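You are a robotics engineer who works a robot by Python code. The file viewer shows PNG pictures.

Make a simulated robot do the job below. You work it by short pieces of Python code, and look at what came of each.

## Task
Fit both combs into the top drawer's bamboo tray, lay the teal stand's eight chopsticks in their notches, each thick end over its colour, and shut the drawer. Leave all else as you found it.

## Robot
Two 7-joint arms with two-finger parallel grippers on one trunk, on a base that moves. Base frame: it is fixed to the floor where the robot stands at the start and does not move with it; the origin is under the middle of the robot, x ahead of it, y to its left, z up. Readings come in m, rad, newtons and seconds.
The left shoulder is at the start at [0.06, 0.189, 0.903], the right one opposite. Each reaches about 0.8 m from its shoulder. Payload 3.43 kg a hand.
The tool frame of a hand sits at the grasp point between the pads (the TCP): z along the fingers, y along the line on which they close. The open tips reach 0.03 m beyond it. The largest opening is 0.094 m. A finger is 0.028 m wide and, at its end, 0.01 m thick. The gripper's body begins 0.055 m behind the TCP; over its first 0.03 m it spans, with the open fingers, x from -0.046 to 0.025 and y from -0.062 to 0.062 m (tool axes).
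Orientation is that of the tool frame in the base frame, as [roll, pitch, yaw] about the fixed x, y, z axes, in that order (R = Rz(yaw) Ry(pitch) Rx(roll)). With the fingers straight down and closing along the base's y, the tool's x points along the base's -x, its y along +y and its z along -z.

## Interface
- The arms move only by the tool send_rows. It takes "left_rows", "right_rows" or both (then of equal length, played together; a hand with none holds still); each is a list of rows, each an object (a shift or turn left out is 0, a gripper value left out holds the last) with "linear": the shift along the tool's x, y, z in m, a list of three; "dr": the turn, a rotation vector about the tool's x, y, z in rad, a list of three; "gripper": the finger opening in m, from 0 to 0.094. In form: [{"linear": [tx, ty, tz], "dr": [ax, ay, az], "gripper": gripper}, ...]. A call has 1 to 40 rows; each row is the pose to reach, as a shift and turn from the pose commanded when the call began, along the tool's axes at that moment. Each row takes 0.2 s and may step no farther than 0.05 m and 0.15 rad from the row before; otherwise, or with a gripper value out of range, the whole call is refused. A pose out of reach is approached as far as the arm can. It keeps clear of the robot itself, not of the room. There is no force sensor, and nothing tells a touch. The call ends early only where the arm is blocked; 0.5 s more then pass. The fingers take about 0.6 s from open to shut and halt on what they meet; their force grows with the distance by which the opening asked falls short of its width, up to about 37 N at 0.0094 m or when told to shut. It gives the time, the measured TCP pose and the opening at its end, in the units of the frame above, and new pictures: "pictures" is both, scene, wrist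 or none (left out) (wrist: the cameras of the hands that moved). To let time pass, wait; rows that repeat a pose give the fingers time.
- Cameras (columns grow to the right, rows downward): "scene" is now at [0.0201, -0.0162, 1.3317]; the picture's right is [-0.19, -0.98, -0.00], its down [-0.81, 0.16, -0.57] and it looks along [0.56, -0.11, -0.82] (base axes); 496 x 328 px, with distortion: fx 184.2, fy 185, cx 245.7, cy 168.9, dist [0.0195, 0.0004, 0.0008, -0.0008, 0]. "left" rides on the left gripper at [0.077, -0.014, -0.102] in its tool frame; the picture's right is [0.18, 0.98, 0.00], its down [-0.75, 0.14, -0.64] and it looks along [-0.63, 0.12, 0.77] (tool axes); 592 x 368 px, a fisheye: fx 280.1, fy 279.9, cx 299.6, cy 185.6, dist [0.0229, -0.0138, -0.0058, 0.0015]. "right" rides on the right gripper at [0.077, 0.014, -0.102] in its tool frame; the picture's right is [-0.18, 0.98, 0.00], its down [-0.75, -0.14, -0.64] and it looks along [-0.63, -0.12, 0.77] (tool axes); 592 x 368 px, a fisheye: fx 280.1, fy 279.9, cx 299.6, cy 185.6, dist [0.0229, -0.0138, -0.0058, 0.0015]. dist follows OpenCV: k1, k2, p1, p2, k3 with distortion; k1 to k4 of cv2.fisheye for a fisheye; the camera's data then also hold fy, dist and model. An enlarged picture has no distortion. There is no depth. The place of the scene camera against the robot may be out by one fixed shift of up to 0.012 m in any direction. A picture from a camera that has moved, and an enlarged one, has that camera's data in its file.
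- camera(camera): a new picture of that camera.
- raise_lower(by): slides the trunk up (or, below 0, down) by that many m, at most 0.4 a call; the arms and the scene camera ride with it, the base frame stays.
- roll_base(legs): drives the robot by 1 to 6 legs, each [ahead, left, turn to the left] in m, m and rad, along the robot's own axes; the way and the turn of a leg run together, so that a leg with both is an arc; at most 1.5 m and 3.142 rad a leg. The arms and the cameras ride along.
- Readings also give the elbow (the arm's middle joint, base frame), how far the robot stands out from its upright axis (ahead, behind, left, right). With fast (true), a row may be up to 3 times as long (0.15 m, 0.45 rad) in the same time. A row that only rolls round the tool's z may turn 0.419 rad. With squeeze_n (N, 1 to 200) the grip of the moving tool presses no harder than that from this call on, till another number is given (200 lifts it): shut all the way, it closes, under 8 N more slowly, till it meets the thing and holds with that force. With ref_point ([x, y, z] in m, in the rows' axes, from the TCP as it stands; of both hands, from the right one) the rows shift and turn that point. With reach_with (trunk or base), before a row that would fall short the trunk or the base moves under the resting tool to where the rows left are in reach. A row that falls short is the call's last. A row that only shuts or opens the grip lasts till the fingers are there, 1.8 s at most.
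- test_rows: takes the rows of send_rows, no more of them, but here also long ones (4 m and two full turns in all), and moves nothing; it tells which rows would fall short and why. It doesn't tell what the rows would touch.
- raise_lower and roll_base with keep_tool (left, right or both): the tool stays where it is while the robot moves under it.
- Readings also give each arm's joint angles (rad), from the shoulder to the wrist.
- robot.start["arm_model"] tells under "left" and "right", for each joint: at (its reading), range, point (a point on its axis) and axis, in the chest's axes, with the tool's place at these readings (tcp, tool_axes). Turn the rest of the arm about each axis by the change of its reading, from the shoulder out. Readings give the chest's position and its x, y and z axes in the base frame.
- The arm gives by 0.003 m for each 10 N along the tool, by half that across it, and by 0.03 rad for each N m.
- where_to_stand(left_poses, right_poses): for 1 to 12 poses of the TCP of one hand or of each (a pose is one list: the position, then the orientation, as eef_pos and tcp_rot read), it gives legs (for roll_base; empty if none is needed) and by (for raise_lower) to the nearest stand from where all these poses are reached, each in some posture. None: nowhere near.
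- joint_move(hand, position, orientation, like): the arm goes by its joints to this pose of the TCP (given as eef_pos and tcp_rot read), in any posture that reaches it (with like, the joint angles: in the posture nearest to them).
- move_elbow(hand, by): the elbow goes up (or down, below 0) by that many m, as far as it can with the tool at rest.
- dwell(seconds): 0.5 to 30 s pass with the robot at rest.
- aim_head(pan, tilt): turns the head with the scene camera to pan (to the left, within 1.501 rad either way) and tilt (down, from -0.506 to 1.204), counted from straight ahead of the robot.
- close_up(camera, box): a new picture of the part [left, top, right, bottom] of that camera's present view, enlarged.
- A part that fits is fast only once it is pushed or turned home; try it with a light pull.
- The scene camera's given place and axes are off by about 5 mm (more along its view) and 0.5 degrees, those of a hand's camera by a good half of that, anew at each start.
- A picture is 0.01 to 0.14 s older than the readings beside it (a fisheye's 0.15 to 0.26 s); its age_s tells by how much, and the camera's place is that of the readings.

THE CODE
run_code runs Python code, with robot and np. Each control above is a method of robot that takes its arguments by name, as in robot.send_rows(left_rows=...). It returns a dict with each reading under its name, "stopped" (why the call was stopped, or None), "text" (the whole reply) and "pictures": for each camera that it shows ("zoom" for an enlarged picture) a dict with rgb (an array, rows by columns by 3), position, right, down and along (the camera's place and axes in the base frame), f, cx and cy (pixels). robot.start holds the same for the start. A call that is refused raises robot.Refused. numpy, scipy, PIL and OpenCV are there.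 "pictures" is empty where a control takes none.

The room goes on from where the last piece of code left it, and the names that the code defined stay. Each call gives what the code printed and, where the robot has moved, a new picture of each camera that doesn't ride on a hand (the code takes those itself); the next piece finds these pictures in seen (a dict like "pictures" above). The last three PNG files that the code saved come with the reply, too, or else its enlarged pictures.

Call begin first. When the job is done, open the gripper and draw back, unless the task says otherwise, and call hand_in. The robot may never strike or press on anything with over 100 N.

Request:
begin()

```text
The code runs in /workdir/runs/start0.
clock: 0.0
left_eef_pos: [0.3452, 0.0562, 0.8566]
left_tcp_rot: [-3.139, 0.001, 3.14]
left_gripper_width: 0.0938
left_joint angles: [-0.435, 0.035, 0.239, 1.977, 0.002, 0.888, 0.433]
left_elbow: [0.1327, 0.1539, 1.2044]
right_eef_pos: [0.3377, -0.2396, 0.7954]
right_tcp_rot: [-3.14, 0.0, -3.141]
right_gripper_width: 0.0939
right_joint angles: [0.182, 0.042, 0.314, 2.162, 0.0, 0.625, -0.182]
right_elbow: [0.1524, -0.2062, 1.1975]
trunk travel left (down, up): [-0.475, 0.515]
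robot x, y, heading: [0.0027, 0.0021, 0.001]
stands out: [0.397, 0.23, 0.275, 0.302]
chest position: [-0.0002, -0.0002, 0.9031]
chest axes: [[1.0, 0.0, -0.0009], [0.0, 1.0, 0.0004], [0.0009, -0.0004, 1.0]]
head pan, tilt: [-0.194, 0.967]
at 0 s; pictures: scene
```

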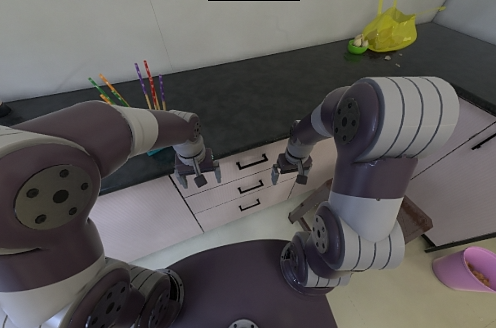

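```python
import json
from PIL import Image
for k,v in robot.start.items():
    if k!='pictures': print(k, v if k!='text' else '')
print(robot.start['pictures'].keys())
for k,v in robot.start['pictures']['scene'].items():
    if k!='rgb': print(k,v)
def save(p,name,s=2):
    im=Image.fromarray(p['rgb']); im=im.resize((im.width*s,im.height*s),Image.LANCZOS); im.save(name)
for c in ['scene','left','right']:
    r=robot.camera(camera=c)
    p=r['pictures'][c]
    save(p,c+'.png')
    print({k:v for k,v in p.items() if k!='rgb'})
```

```text
stopped None
text 
clock 0.0
left_eef_pos [0.3452, 0.0562, 0.8566]
left_tcp_rot [-3.139, 0.001, 3.14]
left_gripper_width 0.0938
left_joint angles [-0.435, 0.035, 0.239, 1.977, 0.002, 0.888, 0.433]
left_elbow [0.1327, 0.1539, 1.2044]
right_eef_pos [0.3377, -0.2396, 0.7954]
right_tcp_rot [-3.14, 0.0, -3.141]
right_gripper_width 0.0939
right_joint angles [0.182, 0.042, 0.314, 2.162, 0.0, 0.625, -0.182]
right_elbow [0.1524, -0.2062, 1.1975]
trunk travel left (down, up) [-0.475, 0.515]
robot x, y, heading [0.0027, 0.0021, 0.001]
stands out [0.397, 0.23, 0.275, 0.302]
chest position [-0.0002, -0.0002, 0.9031]
chest axes [[1.0, 0.0, -0.0009], [0.0, 1.0, 0.0004], [0.0009, -0.0004, 1.0]]
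head pan, tilt [-0.194, 0.967]
arm_model {'left': {'at': [-0.43459, 0.03491, 0.23876, 1.97816, 0.00105, 0.88785, 0.43371], 'range': [[-2.25147, 2.25147], [-0.31416, 2.70526], [-0.45379, 1.65806], [0.03491, 2.56563], [-2.86234, 2.86234], [-2.00713, 0.95993], [-3.00197, 3.00197]], 'point': [[0.0593, 0.1892, -0.0996], [0.0592, 0.1892, 0.0004], [0.0641, 0.187, 0.159], [0.1332, 0.1549, 0.3026], [0.214, 0.1174, 0.2751], [0.3438, 0.0571, 0.1594], [0.3439, 0.057, 0.0894]], 'axis': [[-0.0009, 0.0004, 1.0], [0.4211, 0.907, 0.0], [0.4211, 0.907, 0.0], [0.4211, 0.907, 0.0], [-0.7052, 0.3274, 0.6289], [0.4205, 0.9073, -0.0008], [-0.0022, 0.0019, 1.0]], 'slides': [False, False, False, False, False, False, False], 'tcp': [0.3442, 0.0567, -0.0455], 'tool_axes': [[-1.0, 0.0003, -0.0022], [0.0003, 1.0, -0.0019], [0.0022, -0.0019, -1.0]]}, 'right': {'at': [0.18221, 0.04102, 0.31364, 2.16229, -0.00017, 0.62465, -0.18221], 'range': [[-2.25147, 2.25147], [-0.31416, 2.70526], [-0.45379, 1.65806], [0.03491, 2.56563], [-2.86234, 2.86234], [-2.00713, 0.95993], [-3.00197, 3.00197]], 'point': [[0.0593, -0.1885, -0.0995], [0.0592, -0.1884, 0.0005], [0.0655, -0.1896, 0.1592], [0.1516, -0.2054, 0.2961], [0.2291, -0.2197, 0.2462], [0.335, -0.2392, 0.0971], [0.335, -0.2393, 0.0271]], 'axis': [[0.0009, -0.0004, -1.0], [0.1812, 0.9834, -0.0003], [0.1812, 0.9834, -0.0003], [0.1812, 0.9834, -0.0003], [0.5758, -0.1063, -0.8106], [0.1812, 0.9835, -0.0003], [0.0008, -0.0005, -1.0]], 'slides': [False, False, False, False, False, False, False], 'tcp': [0.3352, -0.2393, -0.1079], 'tool_axes': [[-1.0, 0.0, -0.0008], [0.0, 1.0, -0.0005], [0.0008, -0.0005, -1.0]]}}
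dict_keys(['scene', 'right', 'left'])
position [ 0.0201 -0.0162  1.3317]
right [-1.932e-01 -9.812e-01 -3.000e-04]
down [-0.8085  0.1593 -0.5665]
along [ 0.5559 -0.1092 -0.824 ]
f 184.2
cx 245.7
cy 168.9
fy 185.0
dist [ 0.0195  0.0004  0.0008 -0.0008  0.    ]
model radial
age_s 0.03
{'position': array([ 0.0201, -0.0162,  1.3317]), 'right': array([-1.932e-01, -9.812e-01, -3.000e-04]), 'down': array([-0.8085,  0.1593, -0.5665]), 'along': array([ 0.5559, -0.1092, -0.824 ]), 'f': 184.2, 'cx': 245.7, 'cy': 168.9, 'fy': 185.0, 'dist': array([ 0.0195,  0.0004,  0.0008, -0.0008,  0.    ]), 'model': 'radial', 'age_s': 0.03}
{'position': array([0.2711, 0.0419, 0.9582]), 'right': array([-1.842e-01,  9.829e-01,  7.000e-04]), 'down': array([0.7534, 0.1408, 0.6423]), 'along': array([ 0.6312,  0.1188, -0.7664]), 'f': 280.1, 'cx': 299.6, 'cy': 185.6, 'fy': 279.9, 'dist': array([ 0.0229, -0.0138, -0.0058,  0.0015]), 'model': 'fisheye', 'age_s': 0.162}
{'position': array([ 0.2592, -0.2268,  0.8955]), 'right': array([ 1.835e-01,  9.830e-01, -7.000e-04]), 'down': array([ 0.7538, -0.1403,  0.6419]), 'along': array([ 0.631 , -0.1182, -0.7668]), 'f': 280.1, 'cx': 299.6, 'cy': 185.6, 'fy': 279.9, 'dist': array([ 0.0229, -0.0138, -0.0058,  0.0015]), 'model': 'fisheye', 'age_s': 0.236}
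at 0 s; pictures: scene.png, left.png, right.png
```

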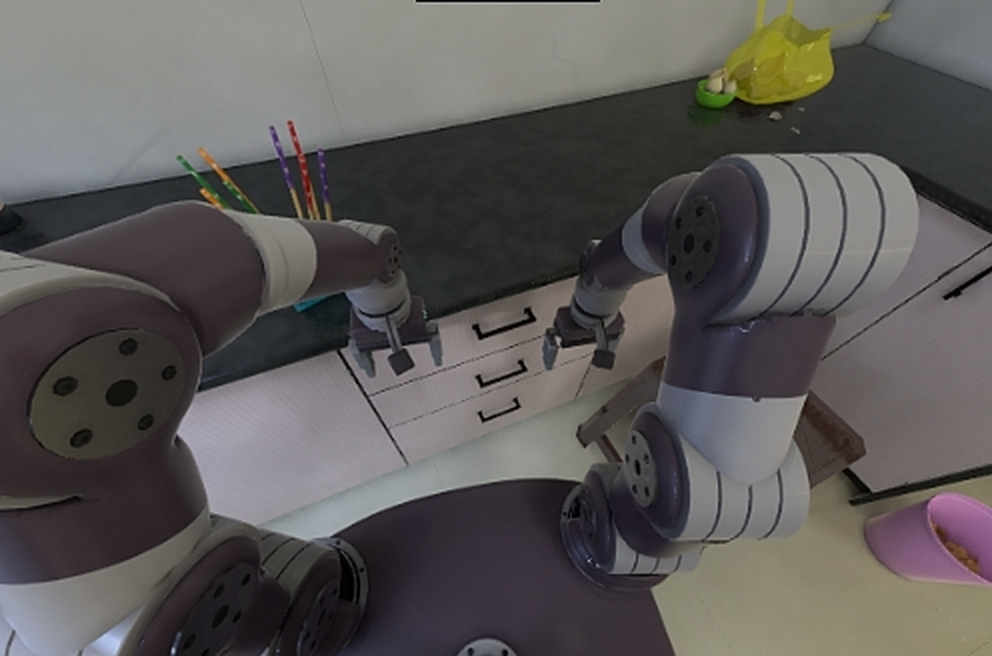

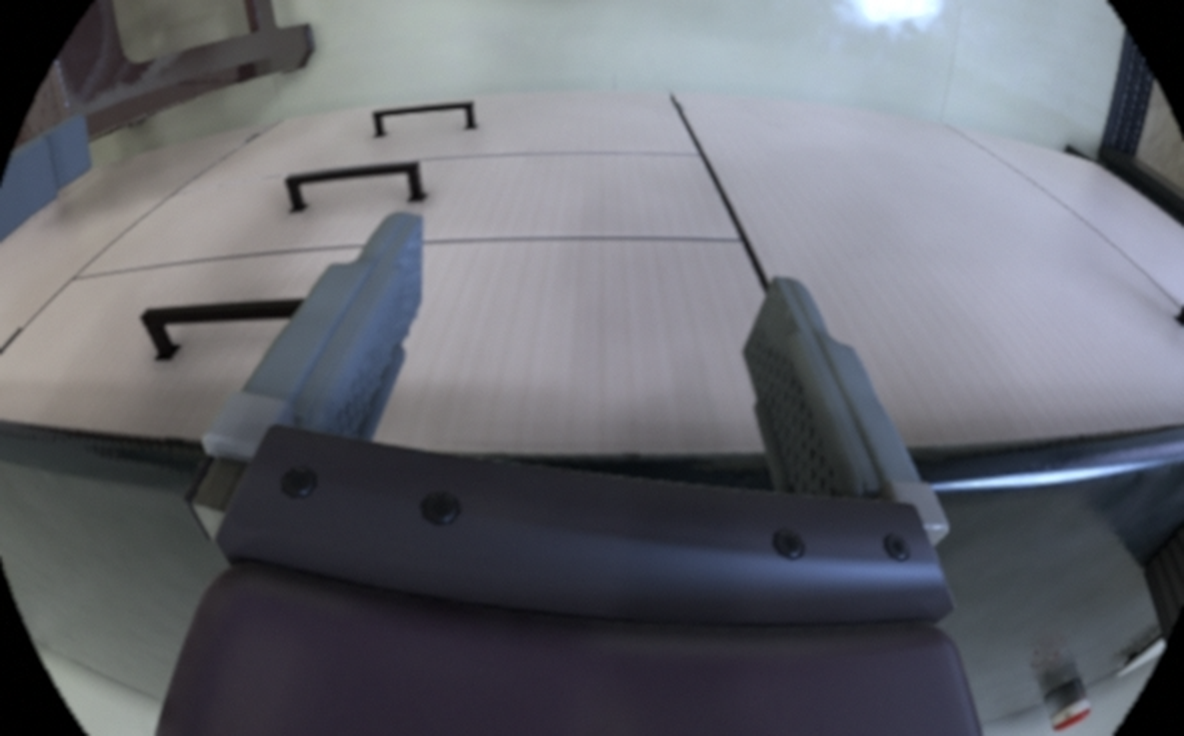

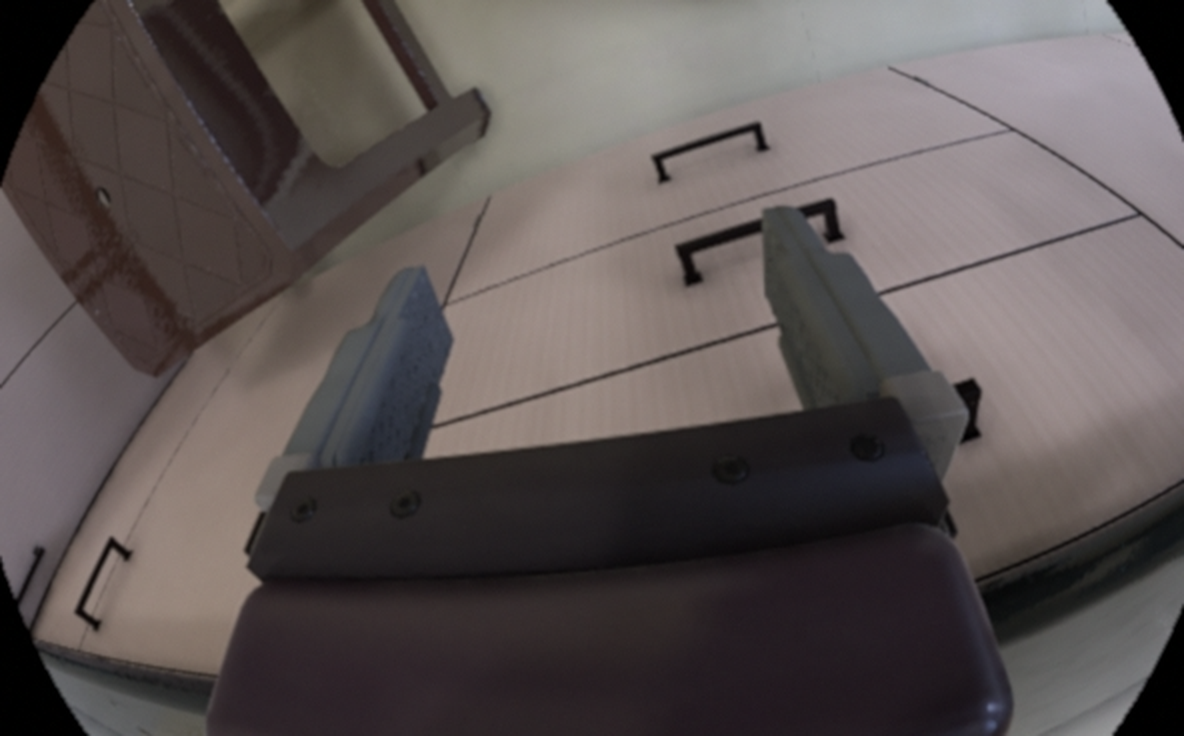

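```python
import cv2, time
from PIL import ImageDraw
from scipy.spatial.transform import Rotation as Rot
np.set_printoptions(precision=4,suppress=True,linewidth=160)
def Rc(p): return np.array([p['right'],p['down'],p['along']]).T
def Kof(p): return np.array([[p['f'],0,p['cx']],[0,p.get('fy',p['f']),p['cy']],[0,0,1.]])
def ray(p,uv):
    uv=np.array(uv,float).reshape(-1,1,2)
    m=p.get('model')
    if m=='fisheye':
        x=(uv[:,0,0]-p['cx'])/p['f']; y=(uv[:,0,1]-p['cy'])/p['fy']
        td=np.hypot(x,y); t=td.copy(); k=p['dist']
        for _ in range(20):
            f=t*(1+k[0]*t**2+k[1]*t**4+k[2]*t**6+k[3]*t**8)-td
            df=1+3*k[0]*t**2+5*k[1]*t**4+7*k[2]*t**6+9*k[3]*t**8
            t=t-f/df
        s=np.sin(t)/np.maximum(td,1e-9)
        d=np.stack([x*s,y*s,np.cos(t)],1)
    else:
        D=np.array(p['dist'],float) if m=='radial' else np.zeros(5)
        n=cv2.undistortPoints(uv,Kof(p),D).reshape(-1,2)
        d=np.c_[n,np.ones(len(n))]
    d=d@Rc(p).T; d/=np.linalg.norm(d,axis=1)[:,None]
    return d[0] if len(d)==1 else d
def proj(p,X):
    X=np.array(X,float).reshape(-1,3); c=(X-p['position'])@Rc(p); m=p.get('model')
    if m=='fisheye':
        r=np.hypot(c[:,0],c[:,1]); t=np.arctan2(r,c[:,2]); k=p['dist']
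        td=t*(1+k[0]*t**2+k[1]*t**4+k[2]*t**6+k[3]*t**8)
        o=np.stack([p['cx']+p['f']*td*c[:,0]/np.maximum(r,1e-12),p['cy']+p['fy']*td*c[:,1]/np.maximum(r,1e-12)],1)
    else:
        D=np.array(p['dist'],float) if m=='radial' else np.zeros(5)
        o=cv2.projectPoints(c.reshape(-1,1,3),np.zeros(3),np.zeros(3),Kof(p),D)[0].reshape(-1,2)
    return o[0] if len(o)==1 else o
def onplane(p,uv,val,ax=2):
    d=ray(p,uv); o=p['position']
    if d.ndim==1: return o+d*(val-o[ax])/d[ax]
    return o+d*((val-o[ax])/d[:,ax])[:,None]
def tri(obs):
    A=np.zeros((3,3));b=np.zeros(3)
    for p,uv in obs:
        d=ray(p,uv); M=np.eye(3)-np.outer(d,d); A+=M; b+=M@p['position']
    X=np.linalg.solve(A,b)
    return X,[np.round(proj(p,X)-np.array(uv),1) for p,uv in obs]
S={}
def upd(r):
    for k,v in r.items():
        if k not in('pictures','text'): S[k]=v
    return r
upd(robot.start)
r=upd(robot.raise_lower(by=0.3)); print(r['text'])
r=upd(robot.aim_head(pan=0.1,tilt=0.85)); save(r['pictures']['scene'],'scene.png')
```

```text
clock: 4.1
left_eef_pos: [0.345, 0.0557, 1.1564]
left_tcp_rot: [-3.141, 0.001, 3.14]
left_gripper_width: 0.0938
left_joint angles: [-0.436, 0.031, 0.236, 1.976, 0.002, 0.897, 0.435]
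left_elbow: [0.1322, 0.1552, 1.5003]
right_eef_pos: [0.336, -0.2402, 1.0935]
right_tcp_rot: [-3.14, -0.001, -3.141]
right_gripper_width: 0.0939
right_joint angles: [0.183, 0.045, 0.297, 2.168, 0.0, 0.634, -0.183]
right_elbow: [0.1527, -0.2043, 1.4978]
trunk travel left (down, up): [-0.775, 0.215]
robot x, y, heading: [0.0027, 0.0021, 0.001]
stands out: [0.397, 0.23, 0.275, 0.302]
chest position: [0.0003, 0.0005, 1.1999]
chest axes: [[1.0, 0.0, -0.0009], [0.0, 1.0, 0.0004], [0.0009, -0.0004, 1.0]]
head pan, tilt: [-0.194, 0.967]
at 5 s; pictures: scene, scene.png
```

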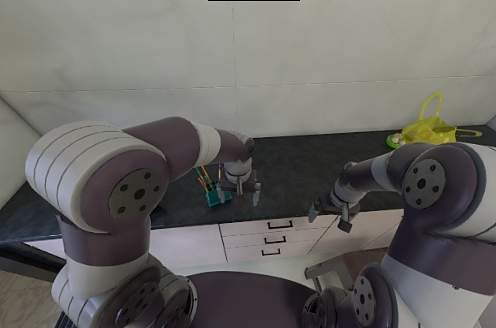

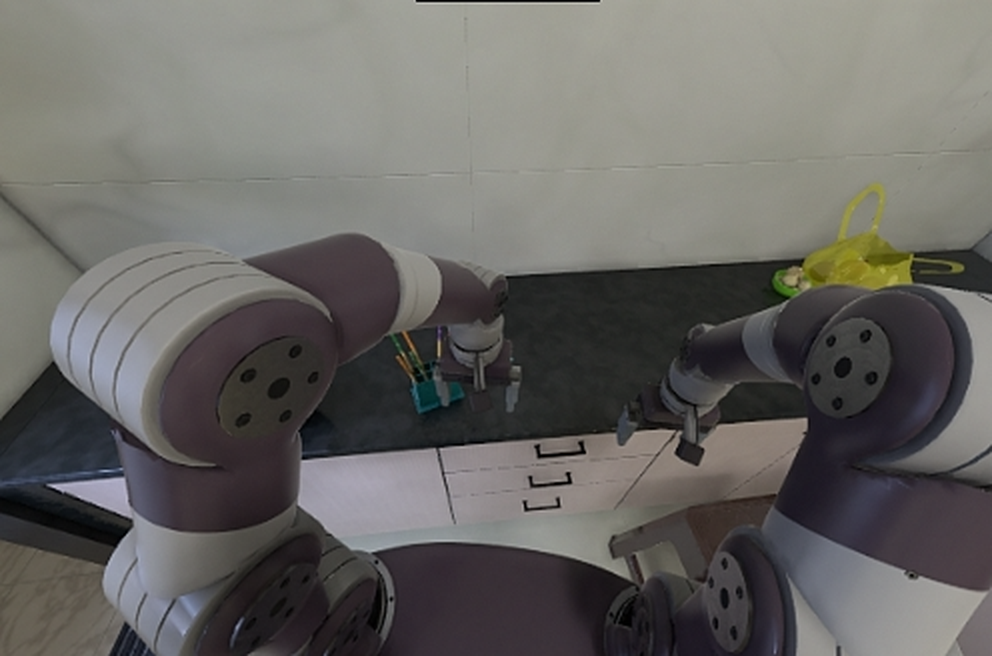

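```python
P={}
P['s0']=robot.start['pictures']['scene']; P['l0']=robot.start['pictures']['left']; P['r0']=robot.start['pictures']['right']
P['s1']=r['pictures']['scene']
def cam(c,name=None,s=2,flip=False):
    p=robot.camera(camera=c)['pictures'][c]
    if name: P[name]=p; save(p,name+'.png',s)
    return p
def zoom(c,box,name,s=1):
    p=robot.close_up(camera=c,box=[int(b) for b in box])['pictures']['zoom']
    P[name]=p; save(p,name+'.png',s); return p
cam('left','l1'); cam('right','r1')
z=zoom('scene',[170,150,330,270],'z1')
print({k:(v if k!='rgb' else v.shape) for k,v in z.items()})
```

```text
{'position': array([0.0293, 0.0081, 1.6387]), 'right': array([ 0.1004, -0.9949, -0.0005]), 'down': array([-0.749 , -0.0752, -0.6583]), 'along': array([ 0.6549,  0.0665, -0.7528]), 'f': 502.8, 'cx': 236.1, 'cy': 51.3, 'age_s': 0.018, 'rgb': (324, 496, 3)}
at 5 s; pictures: l1.png, r1.png, z1.png
```

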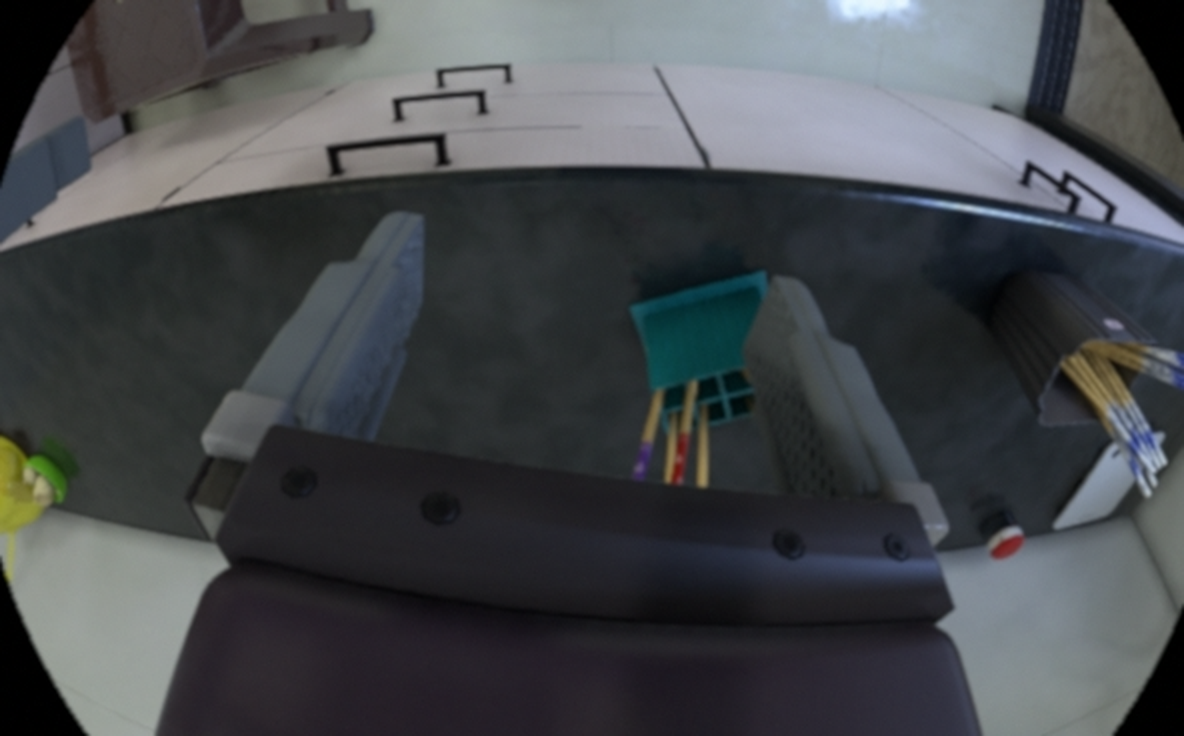

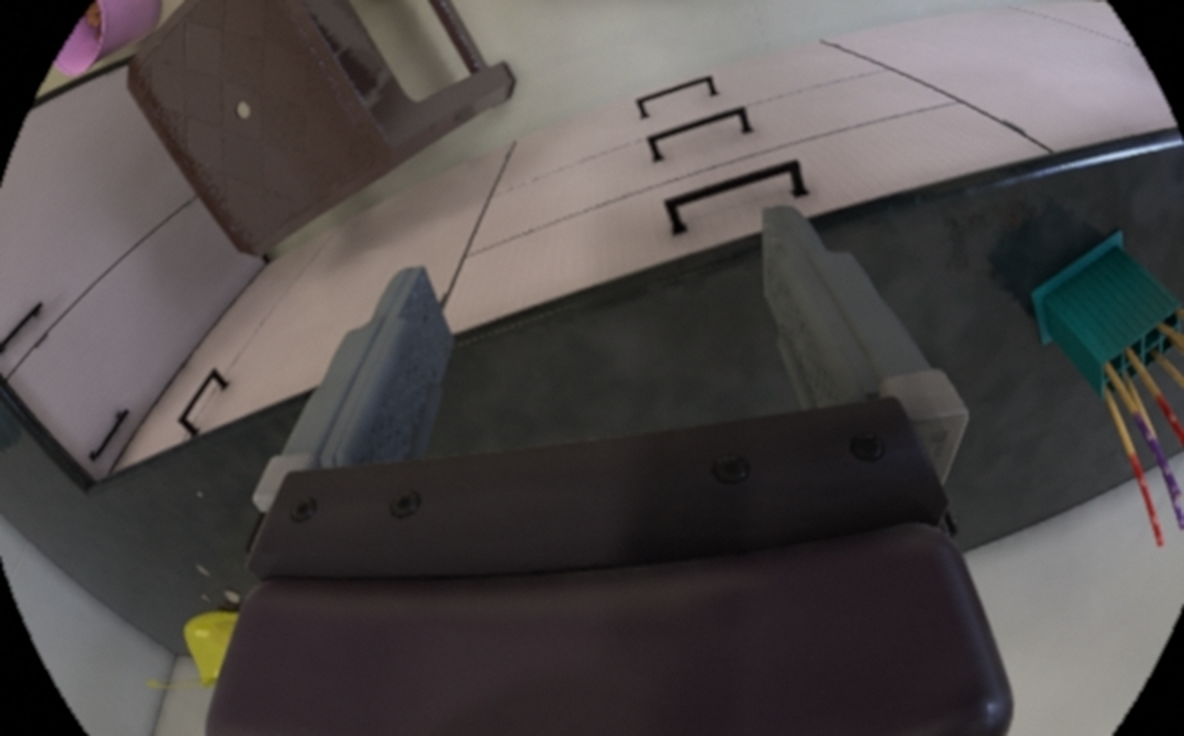

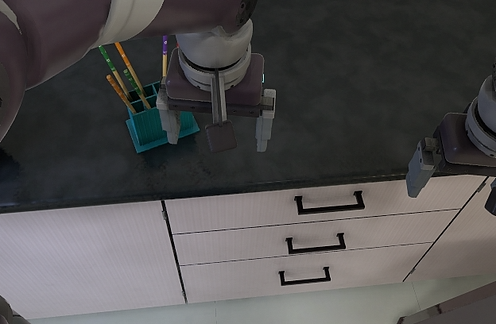

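```python
def U(u,v,s=2): return ((u+.5)/s-.5,(v+.5)/s-.5)
print('hR corner',tri([(P['l1'],U(332,149)),(P['r1'],U(670,205)),(P['l0'],U(149,317)),(P['z1'],(362,206))]))
print('hL corner',tri([(P['l1'],U(441,138)),(P['r1'],U(794,165)),(P['r0'],U(968,387)),(P['z1'],(299,212))]))
print('hR base',tri([(P['l1'],U(337,171)),(P['r1'],U(679,229)),(P['l0'],U(166,352)),(P['z1'],(358,193))]))
print('hL base',tri([(P['l1'],U(443,162)),(P['r1'],U(800,191)),(P['r0'],U(970,434)),(P['z1'],(298,198))]))
print('stand fl',tri([(P['l1'],U(767,272)),(P['r1'],U(1121,232)),(P['z1'],(137,153))]))
print('stand fr',tri([(P['l1'],U(630,307)),(P['r1'],U(1032,295))]))
print('drawer bl',tri([(P['l0'],U(742,240)),(P['r0'],U(1141,215)),(P['z1'],(172,234))]))
print('drawer br',tri([(P['l0'],U(76,278)),(P['r1'],U(466,257)),(P['z1'],(460,209))]))
```

```text
hR corner (array([ 0.4595, -0.1951,  0.7347]), [array([ 0.5, -0.1]), array([ 3.1, -1.5]), array([ 1.3, -1.9]), array([ 4.3, -2. ])])
hL corner (array([ 0.4427, -0.0791,  0.7196]), [array([ 2.5, -0.1]), array([ 1.6, -0.8]), array([ 0.4, -2.8]), array([ 4.7, -2. ])])
hR base (array([ 0.4841, -0.1893,  0.7356]), [array([0.6, 0.4]), array([ 3.3, -1.4]), array([ 0.9, -2.3]), array([ 4.5, -1.6])])
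hL base (array([ 0.466 , -0.0754,  0.7284]), [array([1.5, 0.4]), array([ 2.2, -0.6]), array([ 0.5, -4. ]), array([ 4.4, -1.7])])
stand fl (array([0.4735, 0.2322, 0.8353]), [array([ 0.8, -0.8]), array([-0.3, -1.7]), array([ 0.9, -2.7])])
stand fr (array([0.5316, 0.1185, 0.8432]), [array([-0.1,  0.4]), array([-0. , -0.4])])
drawer bl (array([0.4244, 0.1804, 0.5938]), [array([ 2.6, -2. ]), array([-0.2, -0.9]), array([ 1.7, -2.4])])
drawer br (array([ 0.5341, -0.4319,  0.6071]), [array([ 0.1, -1. ]), array([ 3.2, -1.8]), array([ 4.2, -1.9])])
at 5 s; pictures: none, as the robot has not moved
```

```python
r=upd(robot.aim_head(pan=1.5,tilt=0.9)); P['sl']=r['pictures']['scene']; save(P['sl'],'sl.png')
r=upd(robot.aim_head(pan=-1.5,tilt=0.9)); P['sr']=r['pictures']['scene']; save(P['sr'],'sr.png')
r=upd(robot.aim_head(pan=0,tilt=1.2)); P['sd']=r['pictures']['scene']; save(P['sd'],'sd.png')
print(onplane(P['r1'],[U(512,80),U(500,62)],0))
print(onplane(P['s1'],[U(612,552)],0))
```

```text
[[ 0.4329 -0.4431  0.    ]
 [ 0.3887 -0.4581  0.    ]]
[ 0.4048 -0.4247  0.    ]
at 12 s; pictures: scene, sl.png, sr.png, sd.png
```

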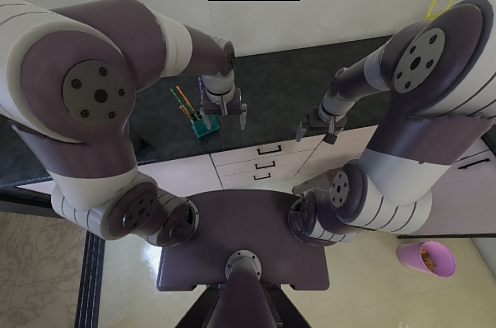

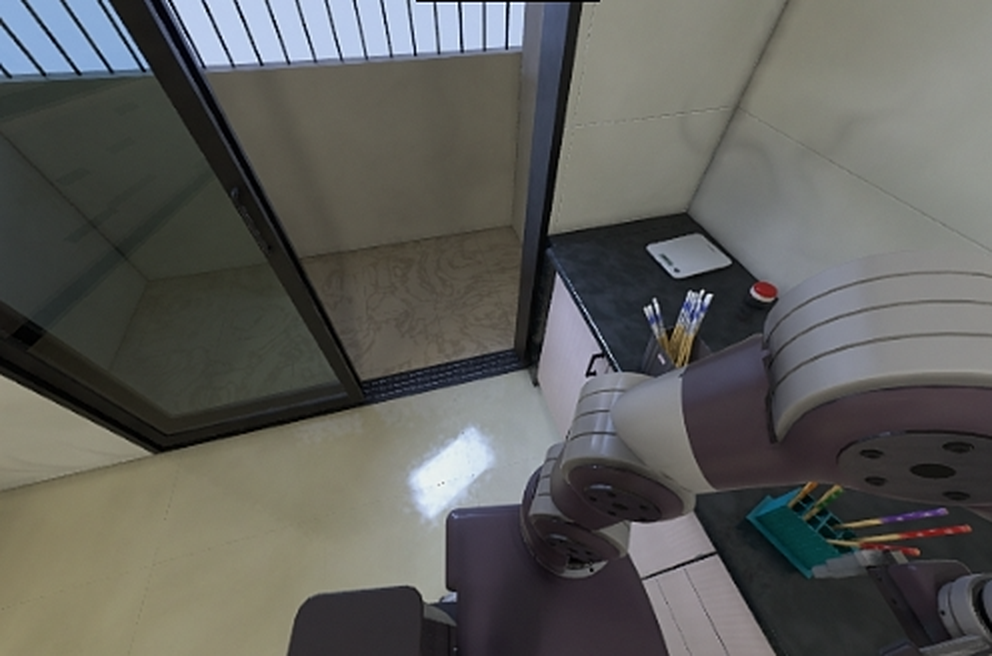

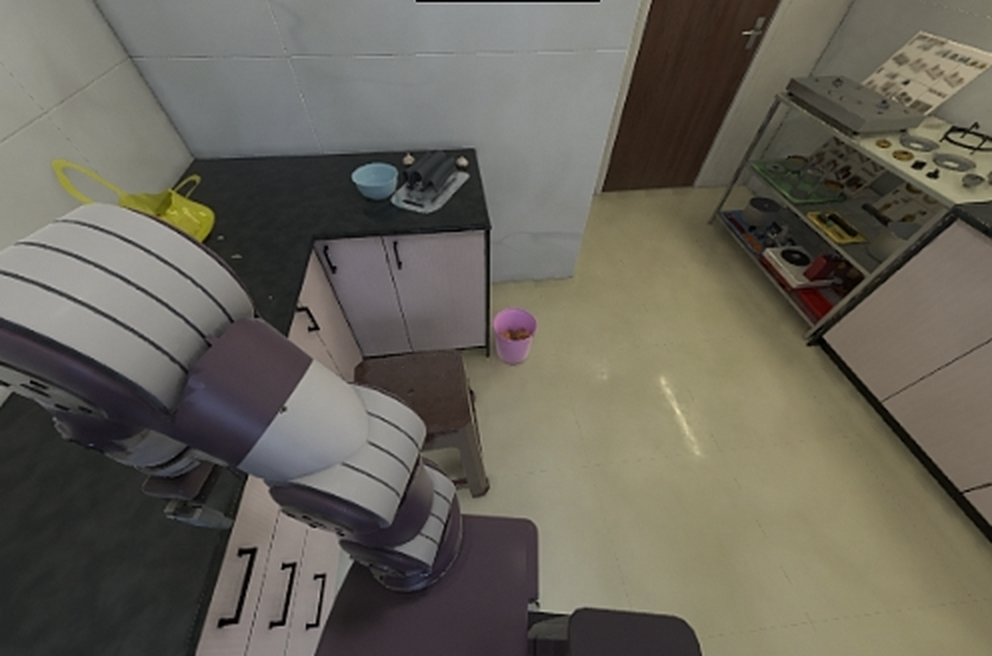

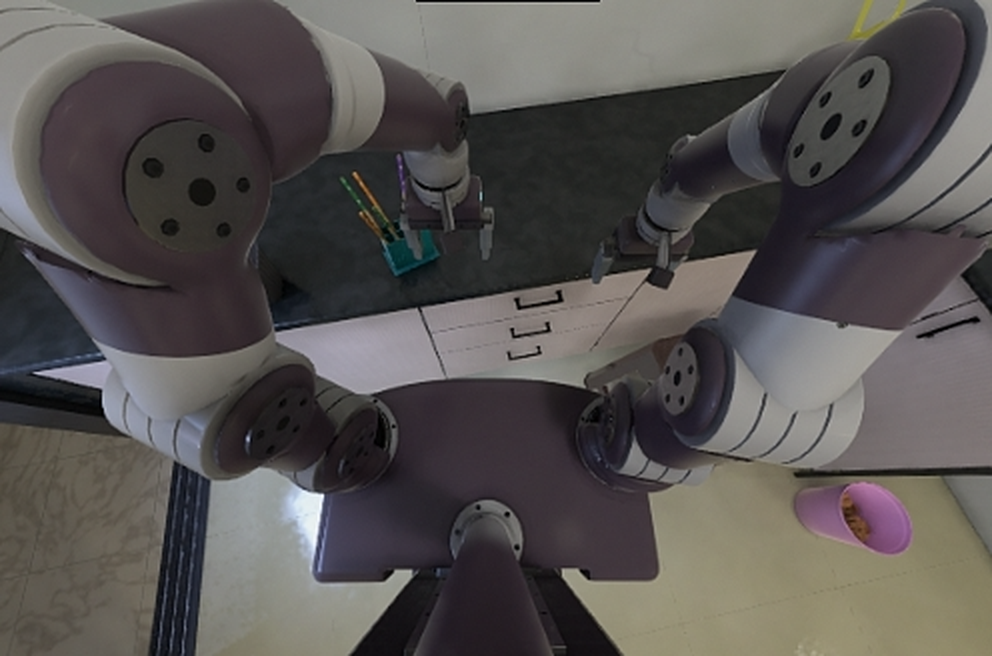

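```python
def pose(h):
    return np.array(S[h+'_eef_pos'],float), Rot.from_euler('xyz',S[h+'_tcp_rot']).as_matrix()
for h,n in(('left','l1'),('right','r1')):
    t,R=pose(h); print(h,R.T@(P[n]['position']-t)); print(R.T@Rc(P[n]))
for h,n in(('left','l0'),('right','r0')):
    t=np.array(robot.start[h+'_eef_pos']);R=Rot.from_euler('xyz',robot.start[h+'_tcp_rot']).as_matrix(); print(h,R.T@(P[n]['position']-t)); print(R.T@Rc(P[n]))
r=upd(robot.roll_base(legs=[[-0.15,-0.06,0.0],[0,0,0.178]])); print(r['text'])
```

```text
left [ 0.0759 -0.013  -0.1006]
[[ 0.1841 -0.7552 -0.6291]
 [ 0.9829  0.1412  0.1181]
 [-0.0004 -0.64    0.7683]]
right [ 0.0759  0.0136 -0.1012]
[[-0.1842 -0.7537 -0.6309]
 [ 0.9829 -0.1428 -0.1165]
 [-0.0023 -0.6415  0.7672]]
left [ 0.074  -0.0147 -0.1016]
[[ 0.1858 -0.7538 -0.6302]
 [ 0.9826  0.1403  0.1218]
 [-0.0034 -0.6419  0.7667]]
right [ 0.0785  0.0127 -0.1001]
[[-0.1841 -0.7537 -0.6309]
 [ 0.9829 -0.1418 -0.1174]
 [-0.0009 -0.6417  0.767 ]]
clock: 14.7
left_eef_pos: [0.1807, 0.0558, 1.157]
left_tcp_rot: [-3.14, 0.001, -2.965]
left_gripper_width: 0.0938
left_joint angles: [-0.435, 0.033, 0.236, 1.972, 0.002, 0.899, 0.435]
left_elbow: [-0.0449, 0.1183, 1.5026]
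right_eef_pos: [0.2254, -0.2359, 1.0938]
right_tcp_rot: [-3.141, -0.002, -2.964]
right_gripper_width: 0.0939
right_joint angles: [0.183, 0.045, 0.295, 2.168, 0.0, 0.635, -0.183]
right_elbow: [0.0377, -0.2356, 1.494]
trunk travel left (down, up): [-0.772, 0.218]
robot x, y, heading: [-0.1481, -0.0572, 0.18]
stands out: [0.398, 0.258, 0.275, 0.302]
chest position: [-0.1475, -0.0594, 1.2004]
chest axes: [[0.9841, 0.1776, -0.0007], [-0.1776, 0.9841, 0.0005], [0.0008, -0.0004, 1.0]]
head pan, tilt: [-0.002, 1.199]
at 15 s; pictures: scene
```

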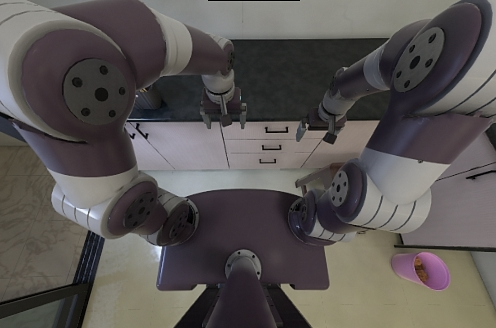

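```python
TH=0.178; RW=Rot.from_euler('z',TH).as_matrix()
def toW(p):
    if p.get('W'): return p
    p=dict(p)
    for k in('position','right','down','along'): p[k]=RW.T@np.array(p[k],float)
    p['W']=True; return p
for k in list(P): P[k]=toW(P[k])
def pose(h):
    return RW.T@np.array(S[h+'_eef_pos'],float), RW.T@Rot.from_euler('xyz',S[h+'_tcp_rot']).as_matrix()
def cam(c,name=None,s=2,rot=0):
    r=robot.camera(camera=c); p=toW(r['pictures'][c]); p['cam']=c
    if c!='scene': p['tcp']=pose(c)
    if name: P[name]=p; save(p,name+'.png',s)
    return p
def zoom(c,box,name,s=1):
    p=toW(robot.close_up(camera=c,box=[int(b) for b in box])['pictures']['zoom']); p['cam']=c
    if c!='scene': p['tcp']=pose(c)
    P[name]=p; save(p,name+'.png',s); return p
CMD={}
def sync(h=None):
    for k in ([h] if h else ['left','right']): CMD[k]=pose(k)
sync()
def Rzx(z,x):
    z=np.array(z,float); z/=np.linalg.norm(z); x=np.array(x,float); x=x-z*(x@z); x/=np.linalg.norm(x)
    return np.array([x,np.cross(z,x),z]).T
def Rzy(z,y):
    z=np.array(z,float); z/=np.linalg.norm(z); y=np.array(y,float); y=y-z*(y@z); y/=np.linalg.norm(y)
    return np.array([np.cross(y,z),y,z]).T
def rz(a): return Rot.from_euler('z',a,degrees=True).as_matrix()
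def ry(a): return Rot.from_euler('y',a,degrees=True).as_matrix()
def rx(a): return Rot.from_euler('x',a,degrees=True).as_matrix()
DOWN=Rzx([0,0,-1],[-1,0,0])
def interp(t0,R0,wps,ds,da):
    out=[]
    for t1,R1 in wps:
        t1=t0 if t1 is None else np.array(t1,float); R1=R0 if R1 is None else R1
        rv=Rot.from_matrix(R0.T@R1).as_rotvec()
        n=max(1,int(np.ceil(max(np.linalg.norm(t1-t0)/ds,np.linalg.norm(rv)/da)-1e-9)))
        for i in range(1,n+1): out.append((t0+(t1-t0)*i/n,R0@Rot.from_rotvec(rv*i/n).as_matrix()))
        t0,R0=t1,R1
    return out
def mkrows(h,ps,grip=None):
    t0,R0=CMD[h]; rows=[]
    for t,R in ps:
        row={'linear':(R0.T@(t-t0)).tolist(),'dr':Rot.from_matrix(R0.T@R).as_rotvec().tolist()}
        if grip is not None: row['gripper']=float(grip)
        rows.append(row)
    return rows
def rep(h):
    t,R=pose(h); tc,Rcm=CMD[h]
    print(f"{h} t={t} err={np.round((t-tc)*1000,1)}mm rot={np.round(np.degrees(Rot.from_matrix(R@Rcm.T).as_rotvec()),1)} g={S[h+'_gripper_width']} q={S[h+'_joint angles']} chest={RW.T@np.array(S['chest position'])}")
def path(h,wps,grip=None,ds=0.03,da=0.12,quiet=False,**kw):
    ps=interp(*CMD[h],wps,ds,da)
    while ps:
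        n=0
        for t,R in ps[:40]:
            if n>0 and Rot.from_matrix(CMD[h][1].T@R).magnitude()>2.6: break
            n+=1
        ch,ps=ps[:n],ps[n:]
        r=upd(robot.send_rows(**{h+'_rows':mkrows(h,ch,grip)},**kw))
        CMD[h]=ch[-1]
        if r['stopped']:
            print('STOPPED',r['stopped']); rep(h); sync(h); raise RuntimeError('stopped')
    if not quiet: rep(h)
    return r
def move(h,t=None,R=None,**kw): return path(h,[(t,R)],**kw)
def rel(h,d,**kw): return move(h,CMD[h][0]+np.array(d,float),None,**kw)
def grip(h,g,**kw):
    r=upd(robot.send_rows(**{h+'_rows':[{'gripper':float(g)}]},**kw)); print(h,'grip',S[h+'_gripper_width'],r['stopped']); return r
def test(h,wps):
    ps=interp(*CMD[h],wps,1,1.5)
    print(robot.test_rows(**{h+'_rows':mkrows(h,ps)})['text'])
def jmove(h,t,R,like=None):
    kw={} if like is None else {'like':[float(x) for x in like]}
    r=upd(robot.joint_move(hand=h,position=(RW@np.array(t,float)).tolist(),orientation=Rot.from_matrix(RW@R).as_euler('xyz').tolist(),**kw))
    CMD[h]=(np.array(t,float),R); rep(h)
    if r['stopped']: print(r['stopped']); sync(h); raise RuntimeError('stopped')
    return r
AM=robot.start['arm_model']
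def chest():
    return RW.T@np.array(S['chest position']), RW.T@np.array(S['chest axes']).T
def fk(h,q,ch=None,pts=False):
    m=AM[h]; R=np.eye(3); t=np.zeros(3); Ps=[]
    for i in range(7):
        a=np.array(m['axis'][i]); p=np.array(m['point'][i]); Ps.append(R@p+t)
        Ri=Rot.from_rotvec(a/np.linalg.norm(a)*(q[i]-m['at'][i])).as_matrix()
        t=R@(p-Ri@p)+t; R=R@Ri
    T=R@np.array(m['tcp'])+t; RT=R@np.array(m['tool_axes']).T
    c,Rch=ch if ch is not None else chest()
    if pts: return [c+Rch@p for p in Ps]+[c+Rch@T]
    return c+Rch@T,Rch@RT
for h in('left','right'):
    t,R=fk(h,S[h+'_joint angles']); print(t,pose(h)[0]); print(R-pose(h)[1])
print(chest())
print('hR corner',tri([(P['l1'],U(332,149)),(P['r1'],U(670,205)),(P['l0'],U(149,317))]))
print('hL corner',tri([(P['l1'],U(441,138)),(P['r1'],U(794,165)),(P['r0'],U(968,387))]))
```

```text
[0.1888 0.0241 1.1576] [0.1877 0.0229 1.157 ]
[[ 0.     -0.0031 -0.0001]
 [-0.0031 -0.     -0.0003]
 [ 0.0001 -0.0004 -0.    ]]
[ 0.1796 -0.2716  1.0951] [ 0.1801 -0.2721  1.0938]
[[ 0.     -0.0008  0.0007]
 [-0.0008 -0.      0.001 ]
 [-0.0007  0.0009 -0.    ]]
(array([-0.1557, -0.0323,  1.2004]), array([[ 1.    , -0.0005,  0.0007],
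       [ 0.0005,  1.    , -0.0005],
       [-0.0007,  0.0005,  1.    ]]))
hR corner (array([ 0.4198, -0.278 ,  0.7326]), [array([-1. ,  0.7]), array([ 0.8, -0.2]), array([ 0.4, -1.4])])
hL corner (array([ 0.4202, -0.1601,  0.7244]), [array([-0., -0.]), array([ 0.3, -0.2]), array([-0.6,  0.4])])
at 15 s; pictures: none, as the robot has not moved
```

```python
r=upd(robot.raise_lower(by=-0.2)); sync(); rep('left'); rep('right')
for a in (20,35):
  for sg in (1,-1):
    ar=np.radians(a); Rh=Rzy([np.cos(ar),0,-np.sin(ar)],sg*np.array([np.sin(ar),0,np.cos(ar)]))
    print(a,sg,'cam side',Rh[:,0]); test('right',[([0.3,-0.219,0.8],Rh),([0.415,-0.219,0.73],Rh),([0.15,-0.219,0.73],Rh)])
```

```text
left t=[0.1893 0.0252 0.9565] err=[0. 0. 0.]mm rot=[0. 0. 0.] g=0.0938 q=[-0.433, 0.03, 0.244, 1.969, 0.002, 0.901, 0.431] chest=[-0.156  -0.032   1.0006]
right t=[ 0.1789 -0.2712  0.8937] err=[0. 0. 0.]mm rot=[0. 0. 0.] g=0.0939 q=[0.182, 0.045, 0.295, 2.169, 0.0, 0.632, -0.182] chest=[-0.156  -0.032   1.0006]
20 1 cam side [-0.  1.  0.]
right hand would fall short: row 2, 3, 4 (row 2: joint 2, 5 at its end (1 is at the shoulder); short by 0.018 m and 0.209 rad; the last pose is in reach with the trunk moved by 0.1 m; with reach_with the robot looks for a place from which the rows are in reach)
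20 -1 cam side [ 0. -1. -0.]
right hand would fall short: row 2, 3, 4 (row 2: joint 2, 5 at its end (1 is at the shoulder); short by 0.024 m and 0.279 rad; the last pose is in reach with the trunk moved by 0.1 m; with reach_with the robot looks for a place from which the rows are in reach)
35 1 cam side [-0.  1.  0.]
right hand would fall short: row 2, 3, 4 (row 2: joint 2, 5 at its end (1 is at the shoulder); short by 0.018 m and 0.209 rad; the last pose is in reach with the trunk moved by 0.15 m; with reach_with the robot looks for a place from which the rows are in reach)
35 -1 cam side [ 0. -1.  0.]
right hand would fall short: row 2, 3, 4 (row 2: joint 2, 5 at its end (1 is at the shoulder); short by 0.021 m and 0.244 rad; the last pose is in reach with the trunk moved by 0.15 m; with reach_with the robot looks for a place from which the rows are in reach)
at 18 s; pictures: scene
```

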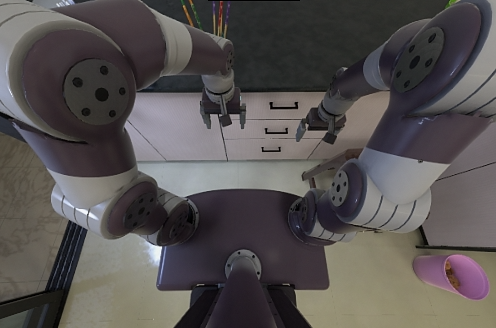

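```python
from scipy.optimize import least_squares
def ik(h,t,R,q0=None,ch=None,w=0.003):
    rg=np.array(AM[h]['range']); q0=np.array(S[h+'_joint angles'] if q0 is None else q0,float)
    q0=np.clip(q0,rg[:,0]+.03,rg[:,1]-.03); ch=ch or chest()
    def f(q):
        T,RT=fk(h,q,ch); return np.r_[(T-t),0.3*Rot.from_matrix(RT@R.T).as_rotvec(),w*(q-q0)]
    s=least_squares(f,q0,bounds=(rg[:,0]+.02,rg[:,1]-.02))
    return s.x,np.linalg.norm(f(s.x)[:6])
def Rpitch(a,sg):
    ar=np.radians(a); return Rzy([np.cos(ar),0,-np.sin(ar)],sg*np.array([np.sin(ar),0,np.cos(ar)]))
for cz in(1.0,1.1):
  ch=(np.array([-0.156,-0.032,cz]),np.eye(3))
  for a in(20,35):
    for sg in(1,-1):
      q=[0,0.3,0.4,1.9,0,-0.5,sg*1.5]
      for u in(0.415,0.3,0.15):
        q,e=ik('right',np.array([u,-0.219,0.73]),Rpitch(a,sg),q,ch); print(cz,a,sg,u,q,round(e,4))
```

```text
1.0 20 1 0.415 [-0.0053  0.8839  0.6642  1.5861  0.0049 -1.2132  1.5712] 0.0001
1.0 20 1 0.3 [-0.0082  0.7723  0.8877  1.8378  0.0073 -1.5771  1.5741] 0.0
1.0 20 1 0.15 [-0.0309  0.6463  1.4391  1.8229  0.0313 -1.9871  1.5945] 0.0001
1.0 20 -1 0.415 [-0.0047  0.8835  0.664   1.5863  0.0043 -1.213  -1.5703] 0.0001
1.0 20 -1 0.3 [-0.0073  0.7719  0.8875  1.8382  0.0065 -1.5769 -1.5678] 0.0
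1.0 20 -1 0.15 [-0.0274  0.6458  1.4388  1.8236  0.0278 -1.9871 -1.5497] 0.0001
1.0 35 1 0.415 [-0.0048  0.7914  0.5688  1.6559  0.0048 -0.8335  1.5706] 0.0
1.0 35 1 0.3 [-0.0072  0.6359  0.7787  1.9565  0.0059 -1.1886  1.5731] 0.0
1.0 35 1 0.15 [-0.0209  0.5972  1.1601  2.1392  0.0168 -1.7138  1.5856] 0.0
1.0 35 -1 0.415 [-0.0043  0.7913  0.5685  1.656   0.0041 -0.8332 -1.5709] 0.0
1.0 35 -1 0.3 [-0.0064  0.6357  0.7784  1.9567  0.0052 -1.1882 -1.5687] 0.0
1.0 35 -1 0.15 [-0.0186  0.5967  1.1597  2.1397  0.0149 -1.7134 -1.5576] 0.0
1.1 20 1 0.415 [-0.0054  1.2625  0.5878  1.3286  0.005  -1.258   1.5715] 0.0001
1.1 20 1 0.3 [-0.0084  1.1866  0.812   1.5429  0.0076 -1.6207  1.5745] 0.0
1.1 20 1 0.15 [-0.0318  1.1534  1.3174  1.4375  0.0323 -1.9871  1.5952] 0.0001
1.1 20 -1 0.415 [-0.0048  1.2621  0.5877  1.3289  0.0044 -1.2579 -1.5701] 0.0001
1.1 20 -1 0.3 [-0.0075  1.1861  0.812   1.5433  0.0067 -1.6206 -1.5675] 0.0
1.1 20 -1 0.15 [-0.0284  1.1527  1.3176  1.4379  0.0287 -1.9871 -1.549 ] 0.0001
1.1 35 1 0.415 [-0.0049  1.1338  0.5441  1.4231  0.0046 -0.9184  1.5711] 0.0001
1.1 35 1 0.3 [-0.0074  1.0232  0.7677  1.6785  0.0059 -1.2869  1.5737] 0.0
1.1 35 1 0.15 [-0.0215  1.0779  1.0869  1.7931  0.0175 -1.7752  1.5871] 0.0
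1.1 35 -1 0.415 [-0.0044  1.1336  0.5439  1.4232  0.004  -0.9181 -1.5704] 0.0001
1.1 35 -1 0.3 [-0.0066  1.0229  0.7675  1.6788  0.0052 -1.2866 -1.5681] 0.0
1.1 35 -1 0.15 [-0.0192  1.0774  1.0868  1.7936  0.0156 -1.7751 -1.5562] 0.0
at 18 s; pictures: none, as the robot has not moved
```

```python
Rh=Rpitch(25,1)
t=np.array([0.30,-0.219,0.77]); q,e=ik('right',t,Rh,[0,0.6,0.7,1.9,0,-1.2,1.57]); print(q,e)
jmove('right',t,Rh,q)
grip('right',0.05)
p=cam('right','h1'); print(p['tcp'][1].T@(p['position']-p['tcp'][0]))
move('right',[0.34,-0.2,0.76]); p=cam('right','h2'); print(p['tcp'][1].T@(p['position']-p['tcp'][0]))
```

```text
[-0.0071  0.5763  0.8248  2.0073  0.0065 -1.4014  1.5728] 1.3979313784377773e-05
right t=[ 0.3002 -0.2189  0.7698] err=[ 0.2  0.1 -0.2]mm rot=[ 0.1  0.2 -0.1] g=0.0939 q=[-0.01, 0.534, 0.894, 1.958, 0.01, -1.379, 1.574] chest=[-0.1568 -0.0319  1.0033]
right grip 0.0497 None
[ 0.0777  0.0151 -0.1022]
right t=[ 0.3396 -0.2008  0.7594] err=[-0.4 -0.8 -0.6]mm rot=[ 0.   0.1 -0.1] g=0.0497 q=[-0.08, 0.611, 0.831, 1.834, 0.079, -1.267, 1.583] chest=[-0.1567 -0.0319  1.0034]
[ 0.0767  0.0153 -0.1017]
at 22 s; pictures: scene, h1.png, h2.png
```

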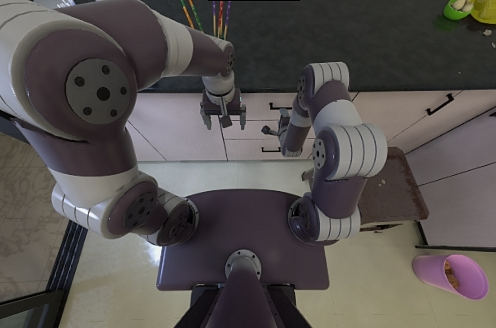

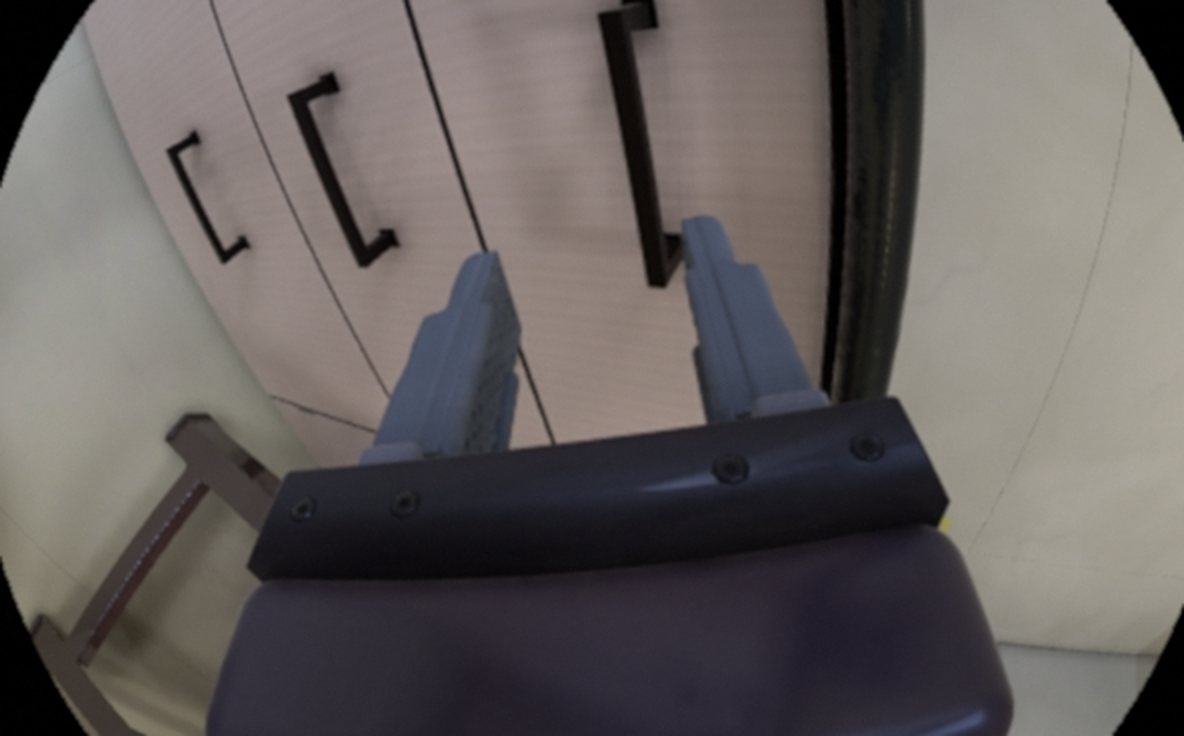

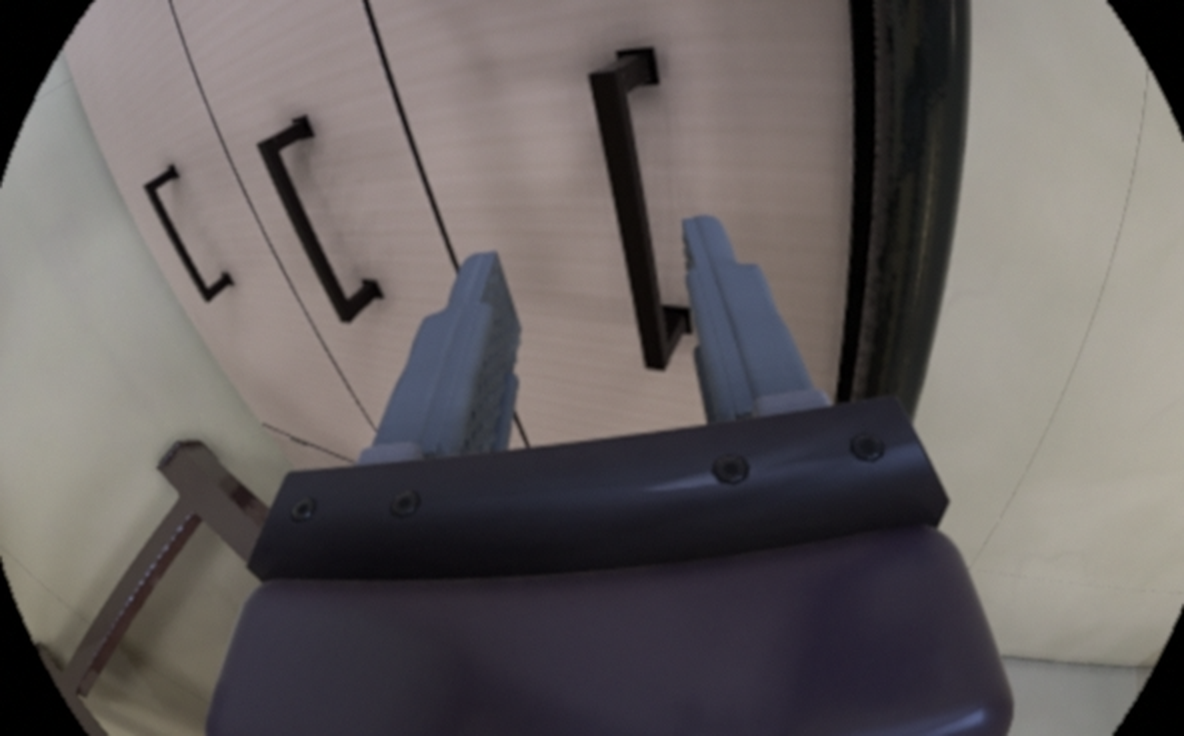

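```python
print('R',tri([(P['h1'],U(657,286)),(P['h2'],U(655,368)),(P['l1'],U(330,147)),(P['r1'],U(668,203))]))
print('L',tri([(P['h1'],U(611,13)),(P['h2'],U(602,74)),(P['l1'],U(443,136)),(P['r1'],U(796,163))]))
print('Lb',tri([(P['h2'],U(640,65)),(P['l1'],U(443,162)),(P['r1'],U(800,191)),(P['r0'],U(970,434))]))
print('Rb',tri([(P['h2'],U(680,320)),(P['l1'],U(337,171)),(P['r1'],U(679,229)),(P['l0'],U(166,352))]))
print(onplane(P['h2'],[U(853,50),U(845,300),U(878,50),U(860,300),U(368,10),U(440,220)],0.448,0))
print(onplane(P['h2'],[U(965,50),U(945,300)],0.435,0))
```

```text
R (array([ 0.4171, -0.2788,  0.7331]), [array([-0. , -0.7]), array([-1.3,  1.8]), array([-0.6,  0.6]), array([ 0.9, -0.2])])
L (array([ 0.4165, -0.1565,  0.7331]), [array([-0.5,  1.1]), array([-1.8,  3.1]), array([-0.6,  0.4]), array([2.2, 0.1])])
Lb (array([ 0.4433, -0.1597,  0.7344]), [array([-2.5,  3. ]), array([-0.8,  0.5]), array([1.5, 0.1]), array([ 0.8, -0.1])])
Rb (array([ 0.4449, -0.2752,  0.7353]), [array([-1.3,  3.5]), array([-0.5,  1.4]), array([ 2., -0.]), array([ 0. , -1.2])])
[[ 0.448  -0.1546  0.8098]
 [ 0.448  -0.2527  0.809 ]
 [ 0.448  -0.1541  0.818 ]
 [ 0.448  -0.2518  0.8151]
 [ 0.448  -0.1101  0.61  ]
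 [ 0.448  -0.224   0.6117]]
[[ 0.435  -0.1496  0.8447]
 [ 0.435  -0.2382  0.8471]]
at 22 s; pictures: none, as the robot has not moved
```

```python
def base(legs,**kw):
    r=upd(robot.roll_base(legs=legs,**kw)); sync(); print('base',RW.T@np.r_[S['robot x, y, heading'][:2],0],S['robot x, y, heading'][2]-TH,r['stopped']); return r
base([[-0.13,0,0]])
Rh=Rpitch(12,1)
move('right',[0.36,-0.218,0.746],Rh,grip=0.035)
move('right',[0.407,-0.218,0.736],ds=0.012)
cam('right','h3');
```

```text
base [-0.2884 -0.0313  0.    ] -0.0030000000000000027 None
right t=[ 0.3597 -0.2185  0.7453] err=[-0.3 -0.5 -0.7]mm rot=[ 0.2  0.2 -0. ] g=0.0347 q=[-0.005, 1.005, 0.625, 1.279, 0.005, -1.127, 1.573] chest=[-0.2869 -0.0313  1.0027]
right t=[ 0.4085 -0.2177  0.736 ] err=[1.5 0.3 0. ]mm rot=[ 0.2  0.2 -0. ] g=0.0347 q=[-0.009, 1.162, 0.506, 1.086, 0.01, -0.972, 1.569] chest=[-0.2869 -0.0313  1.0026]
at 27 s; pictures: scene, h3.png
```

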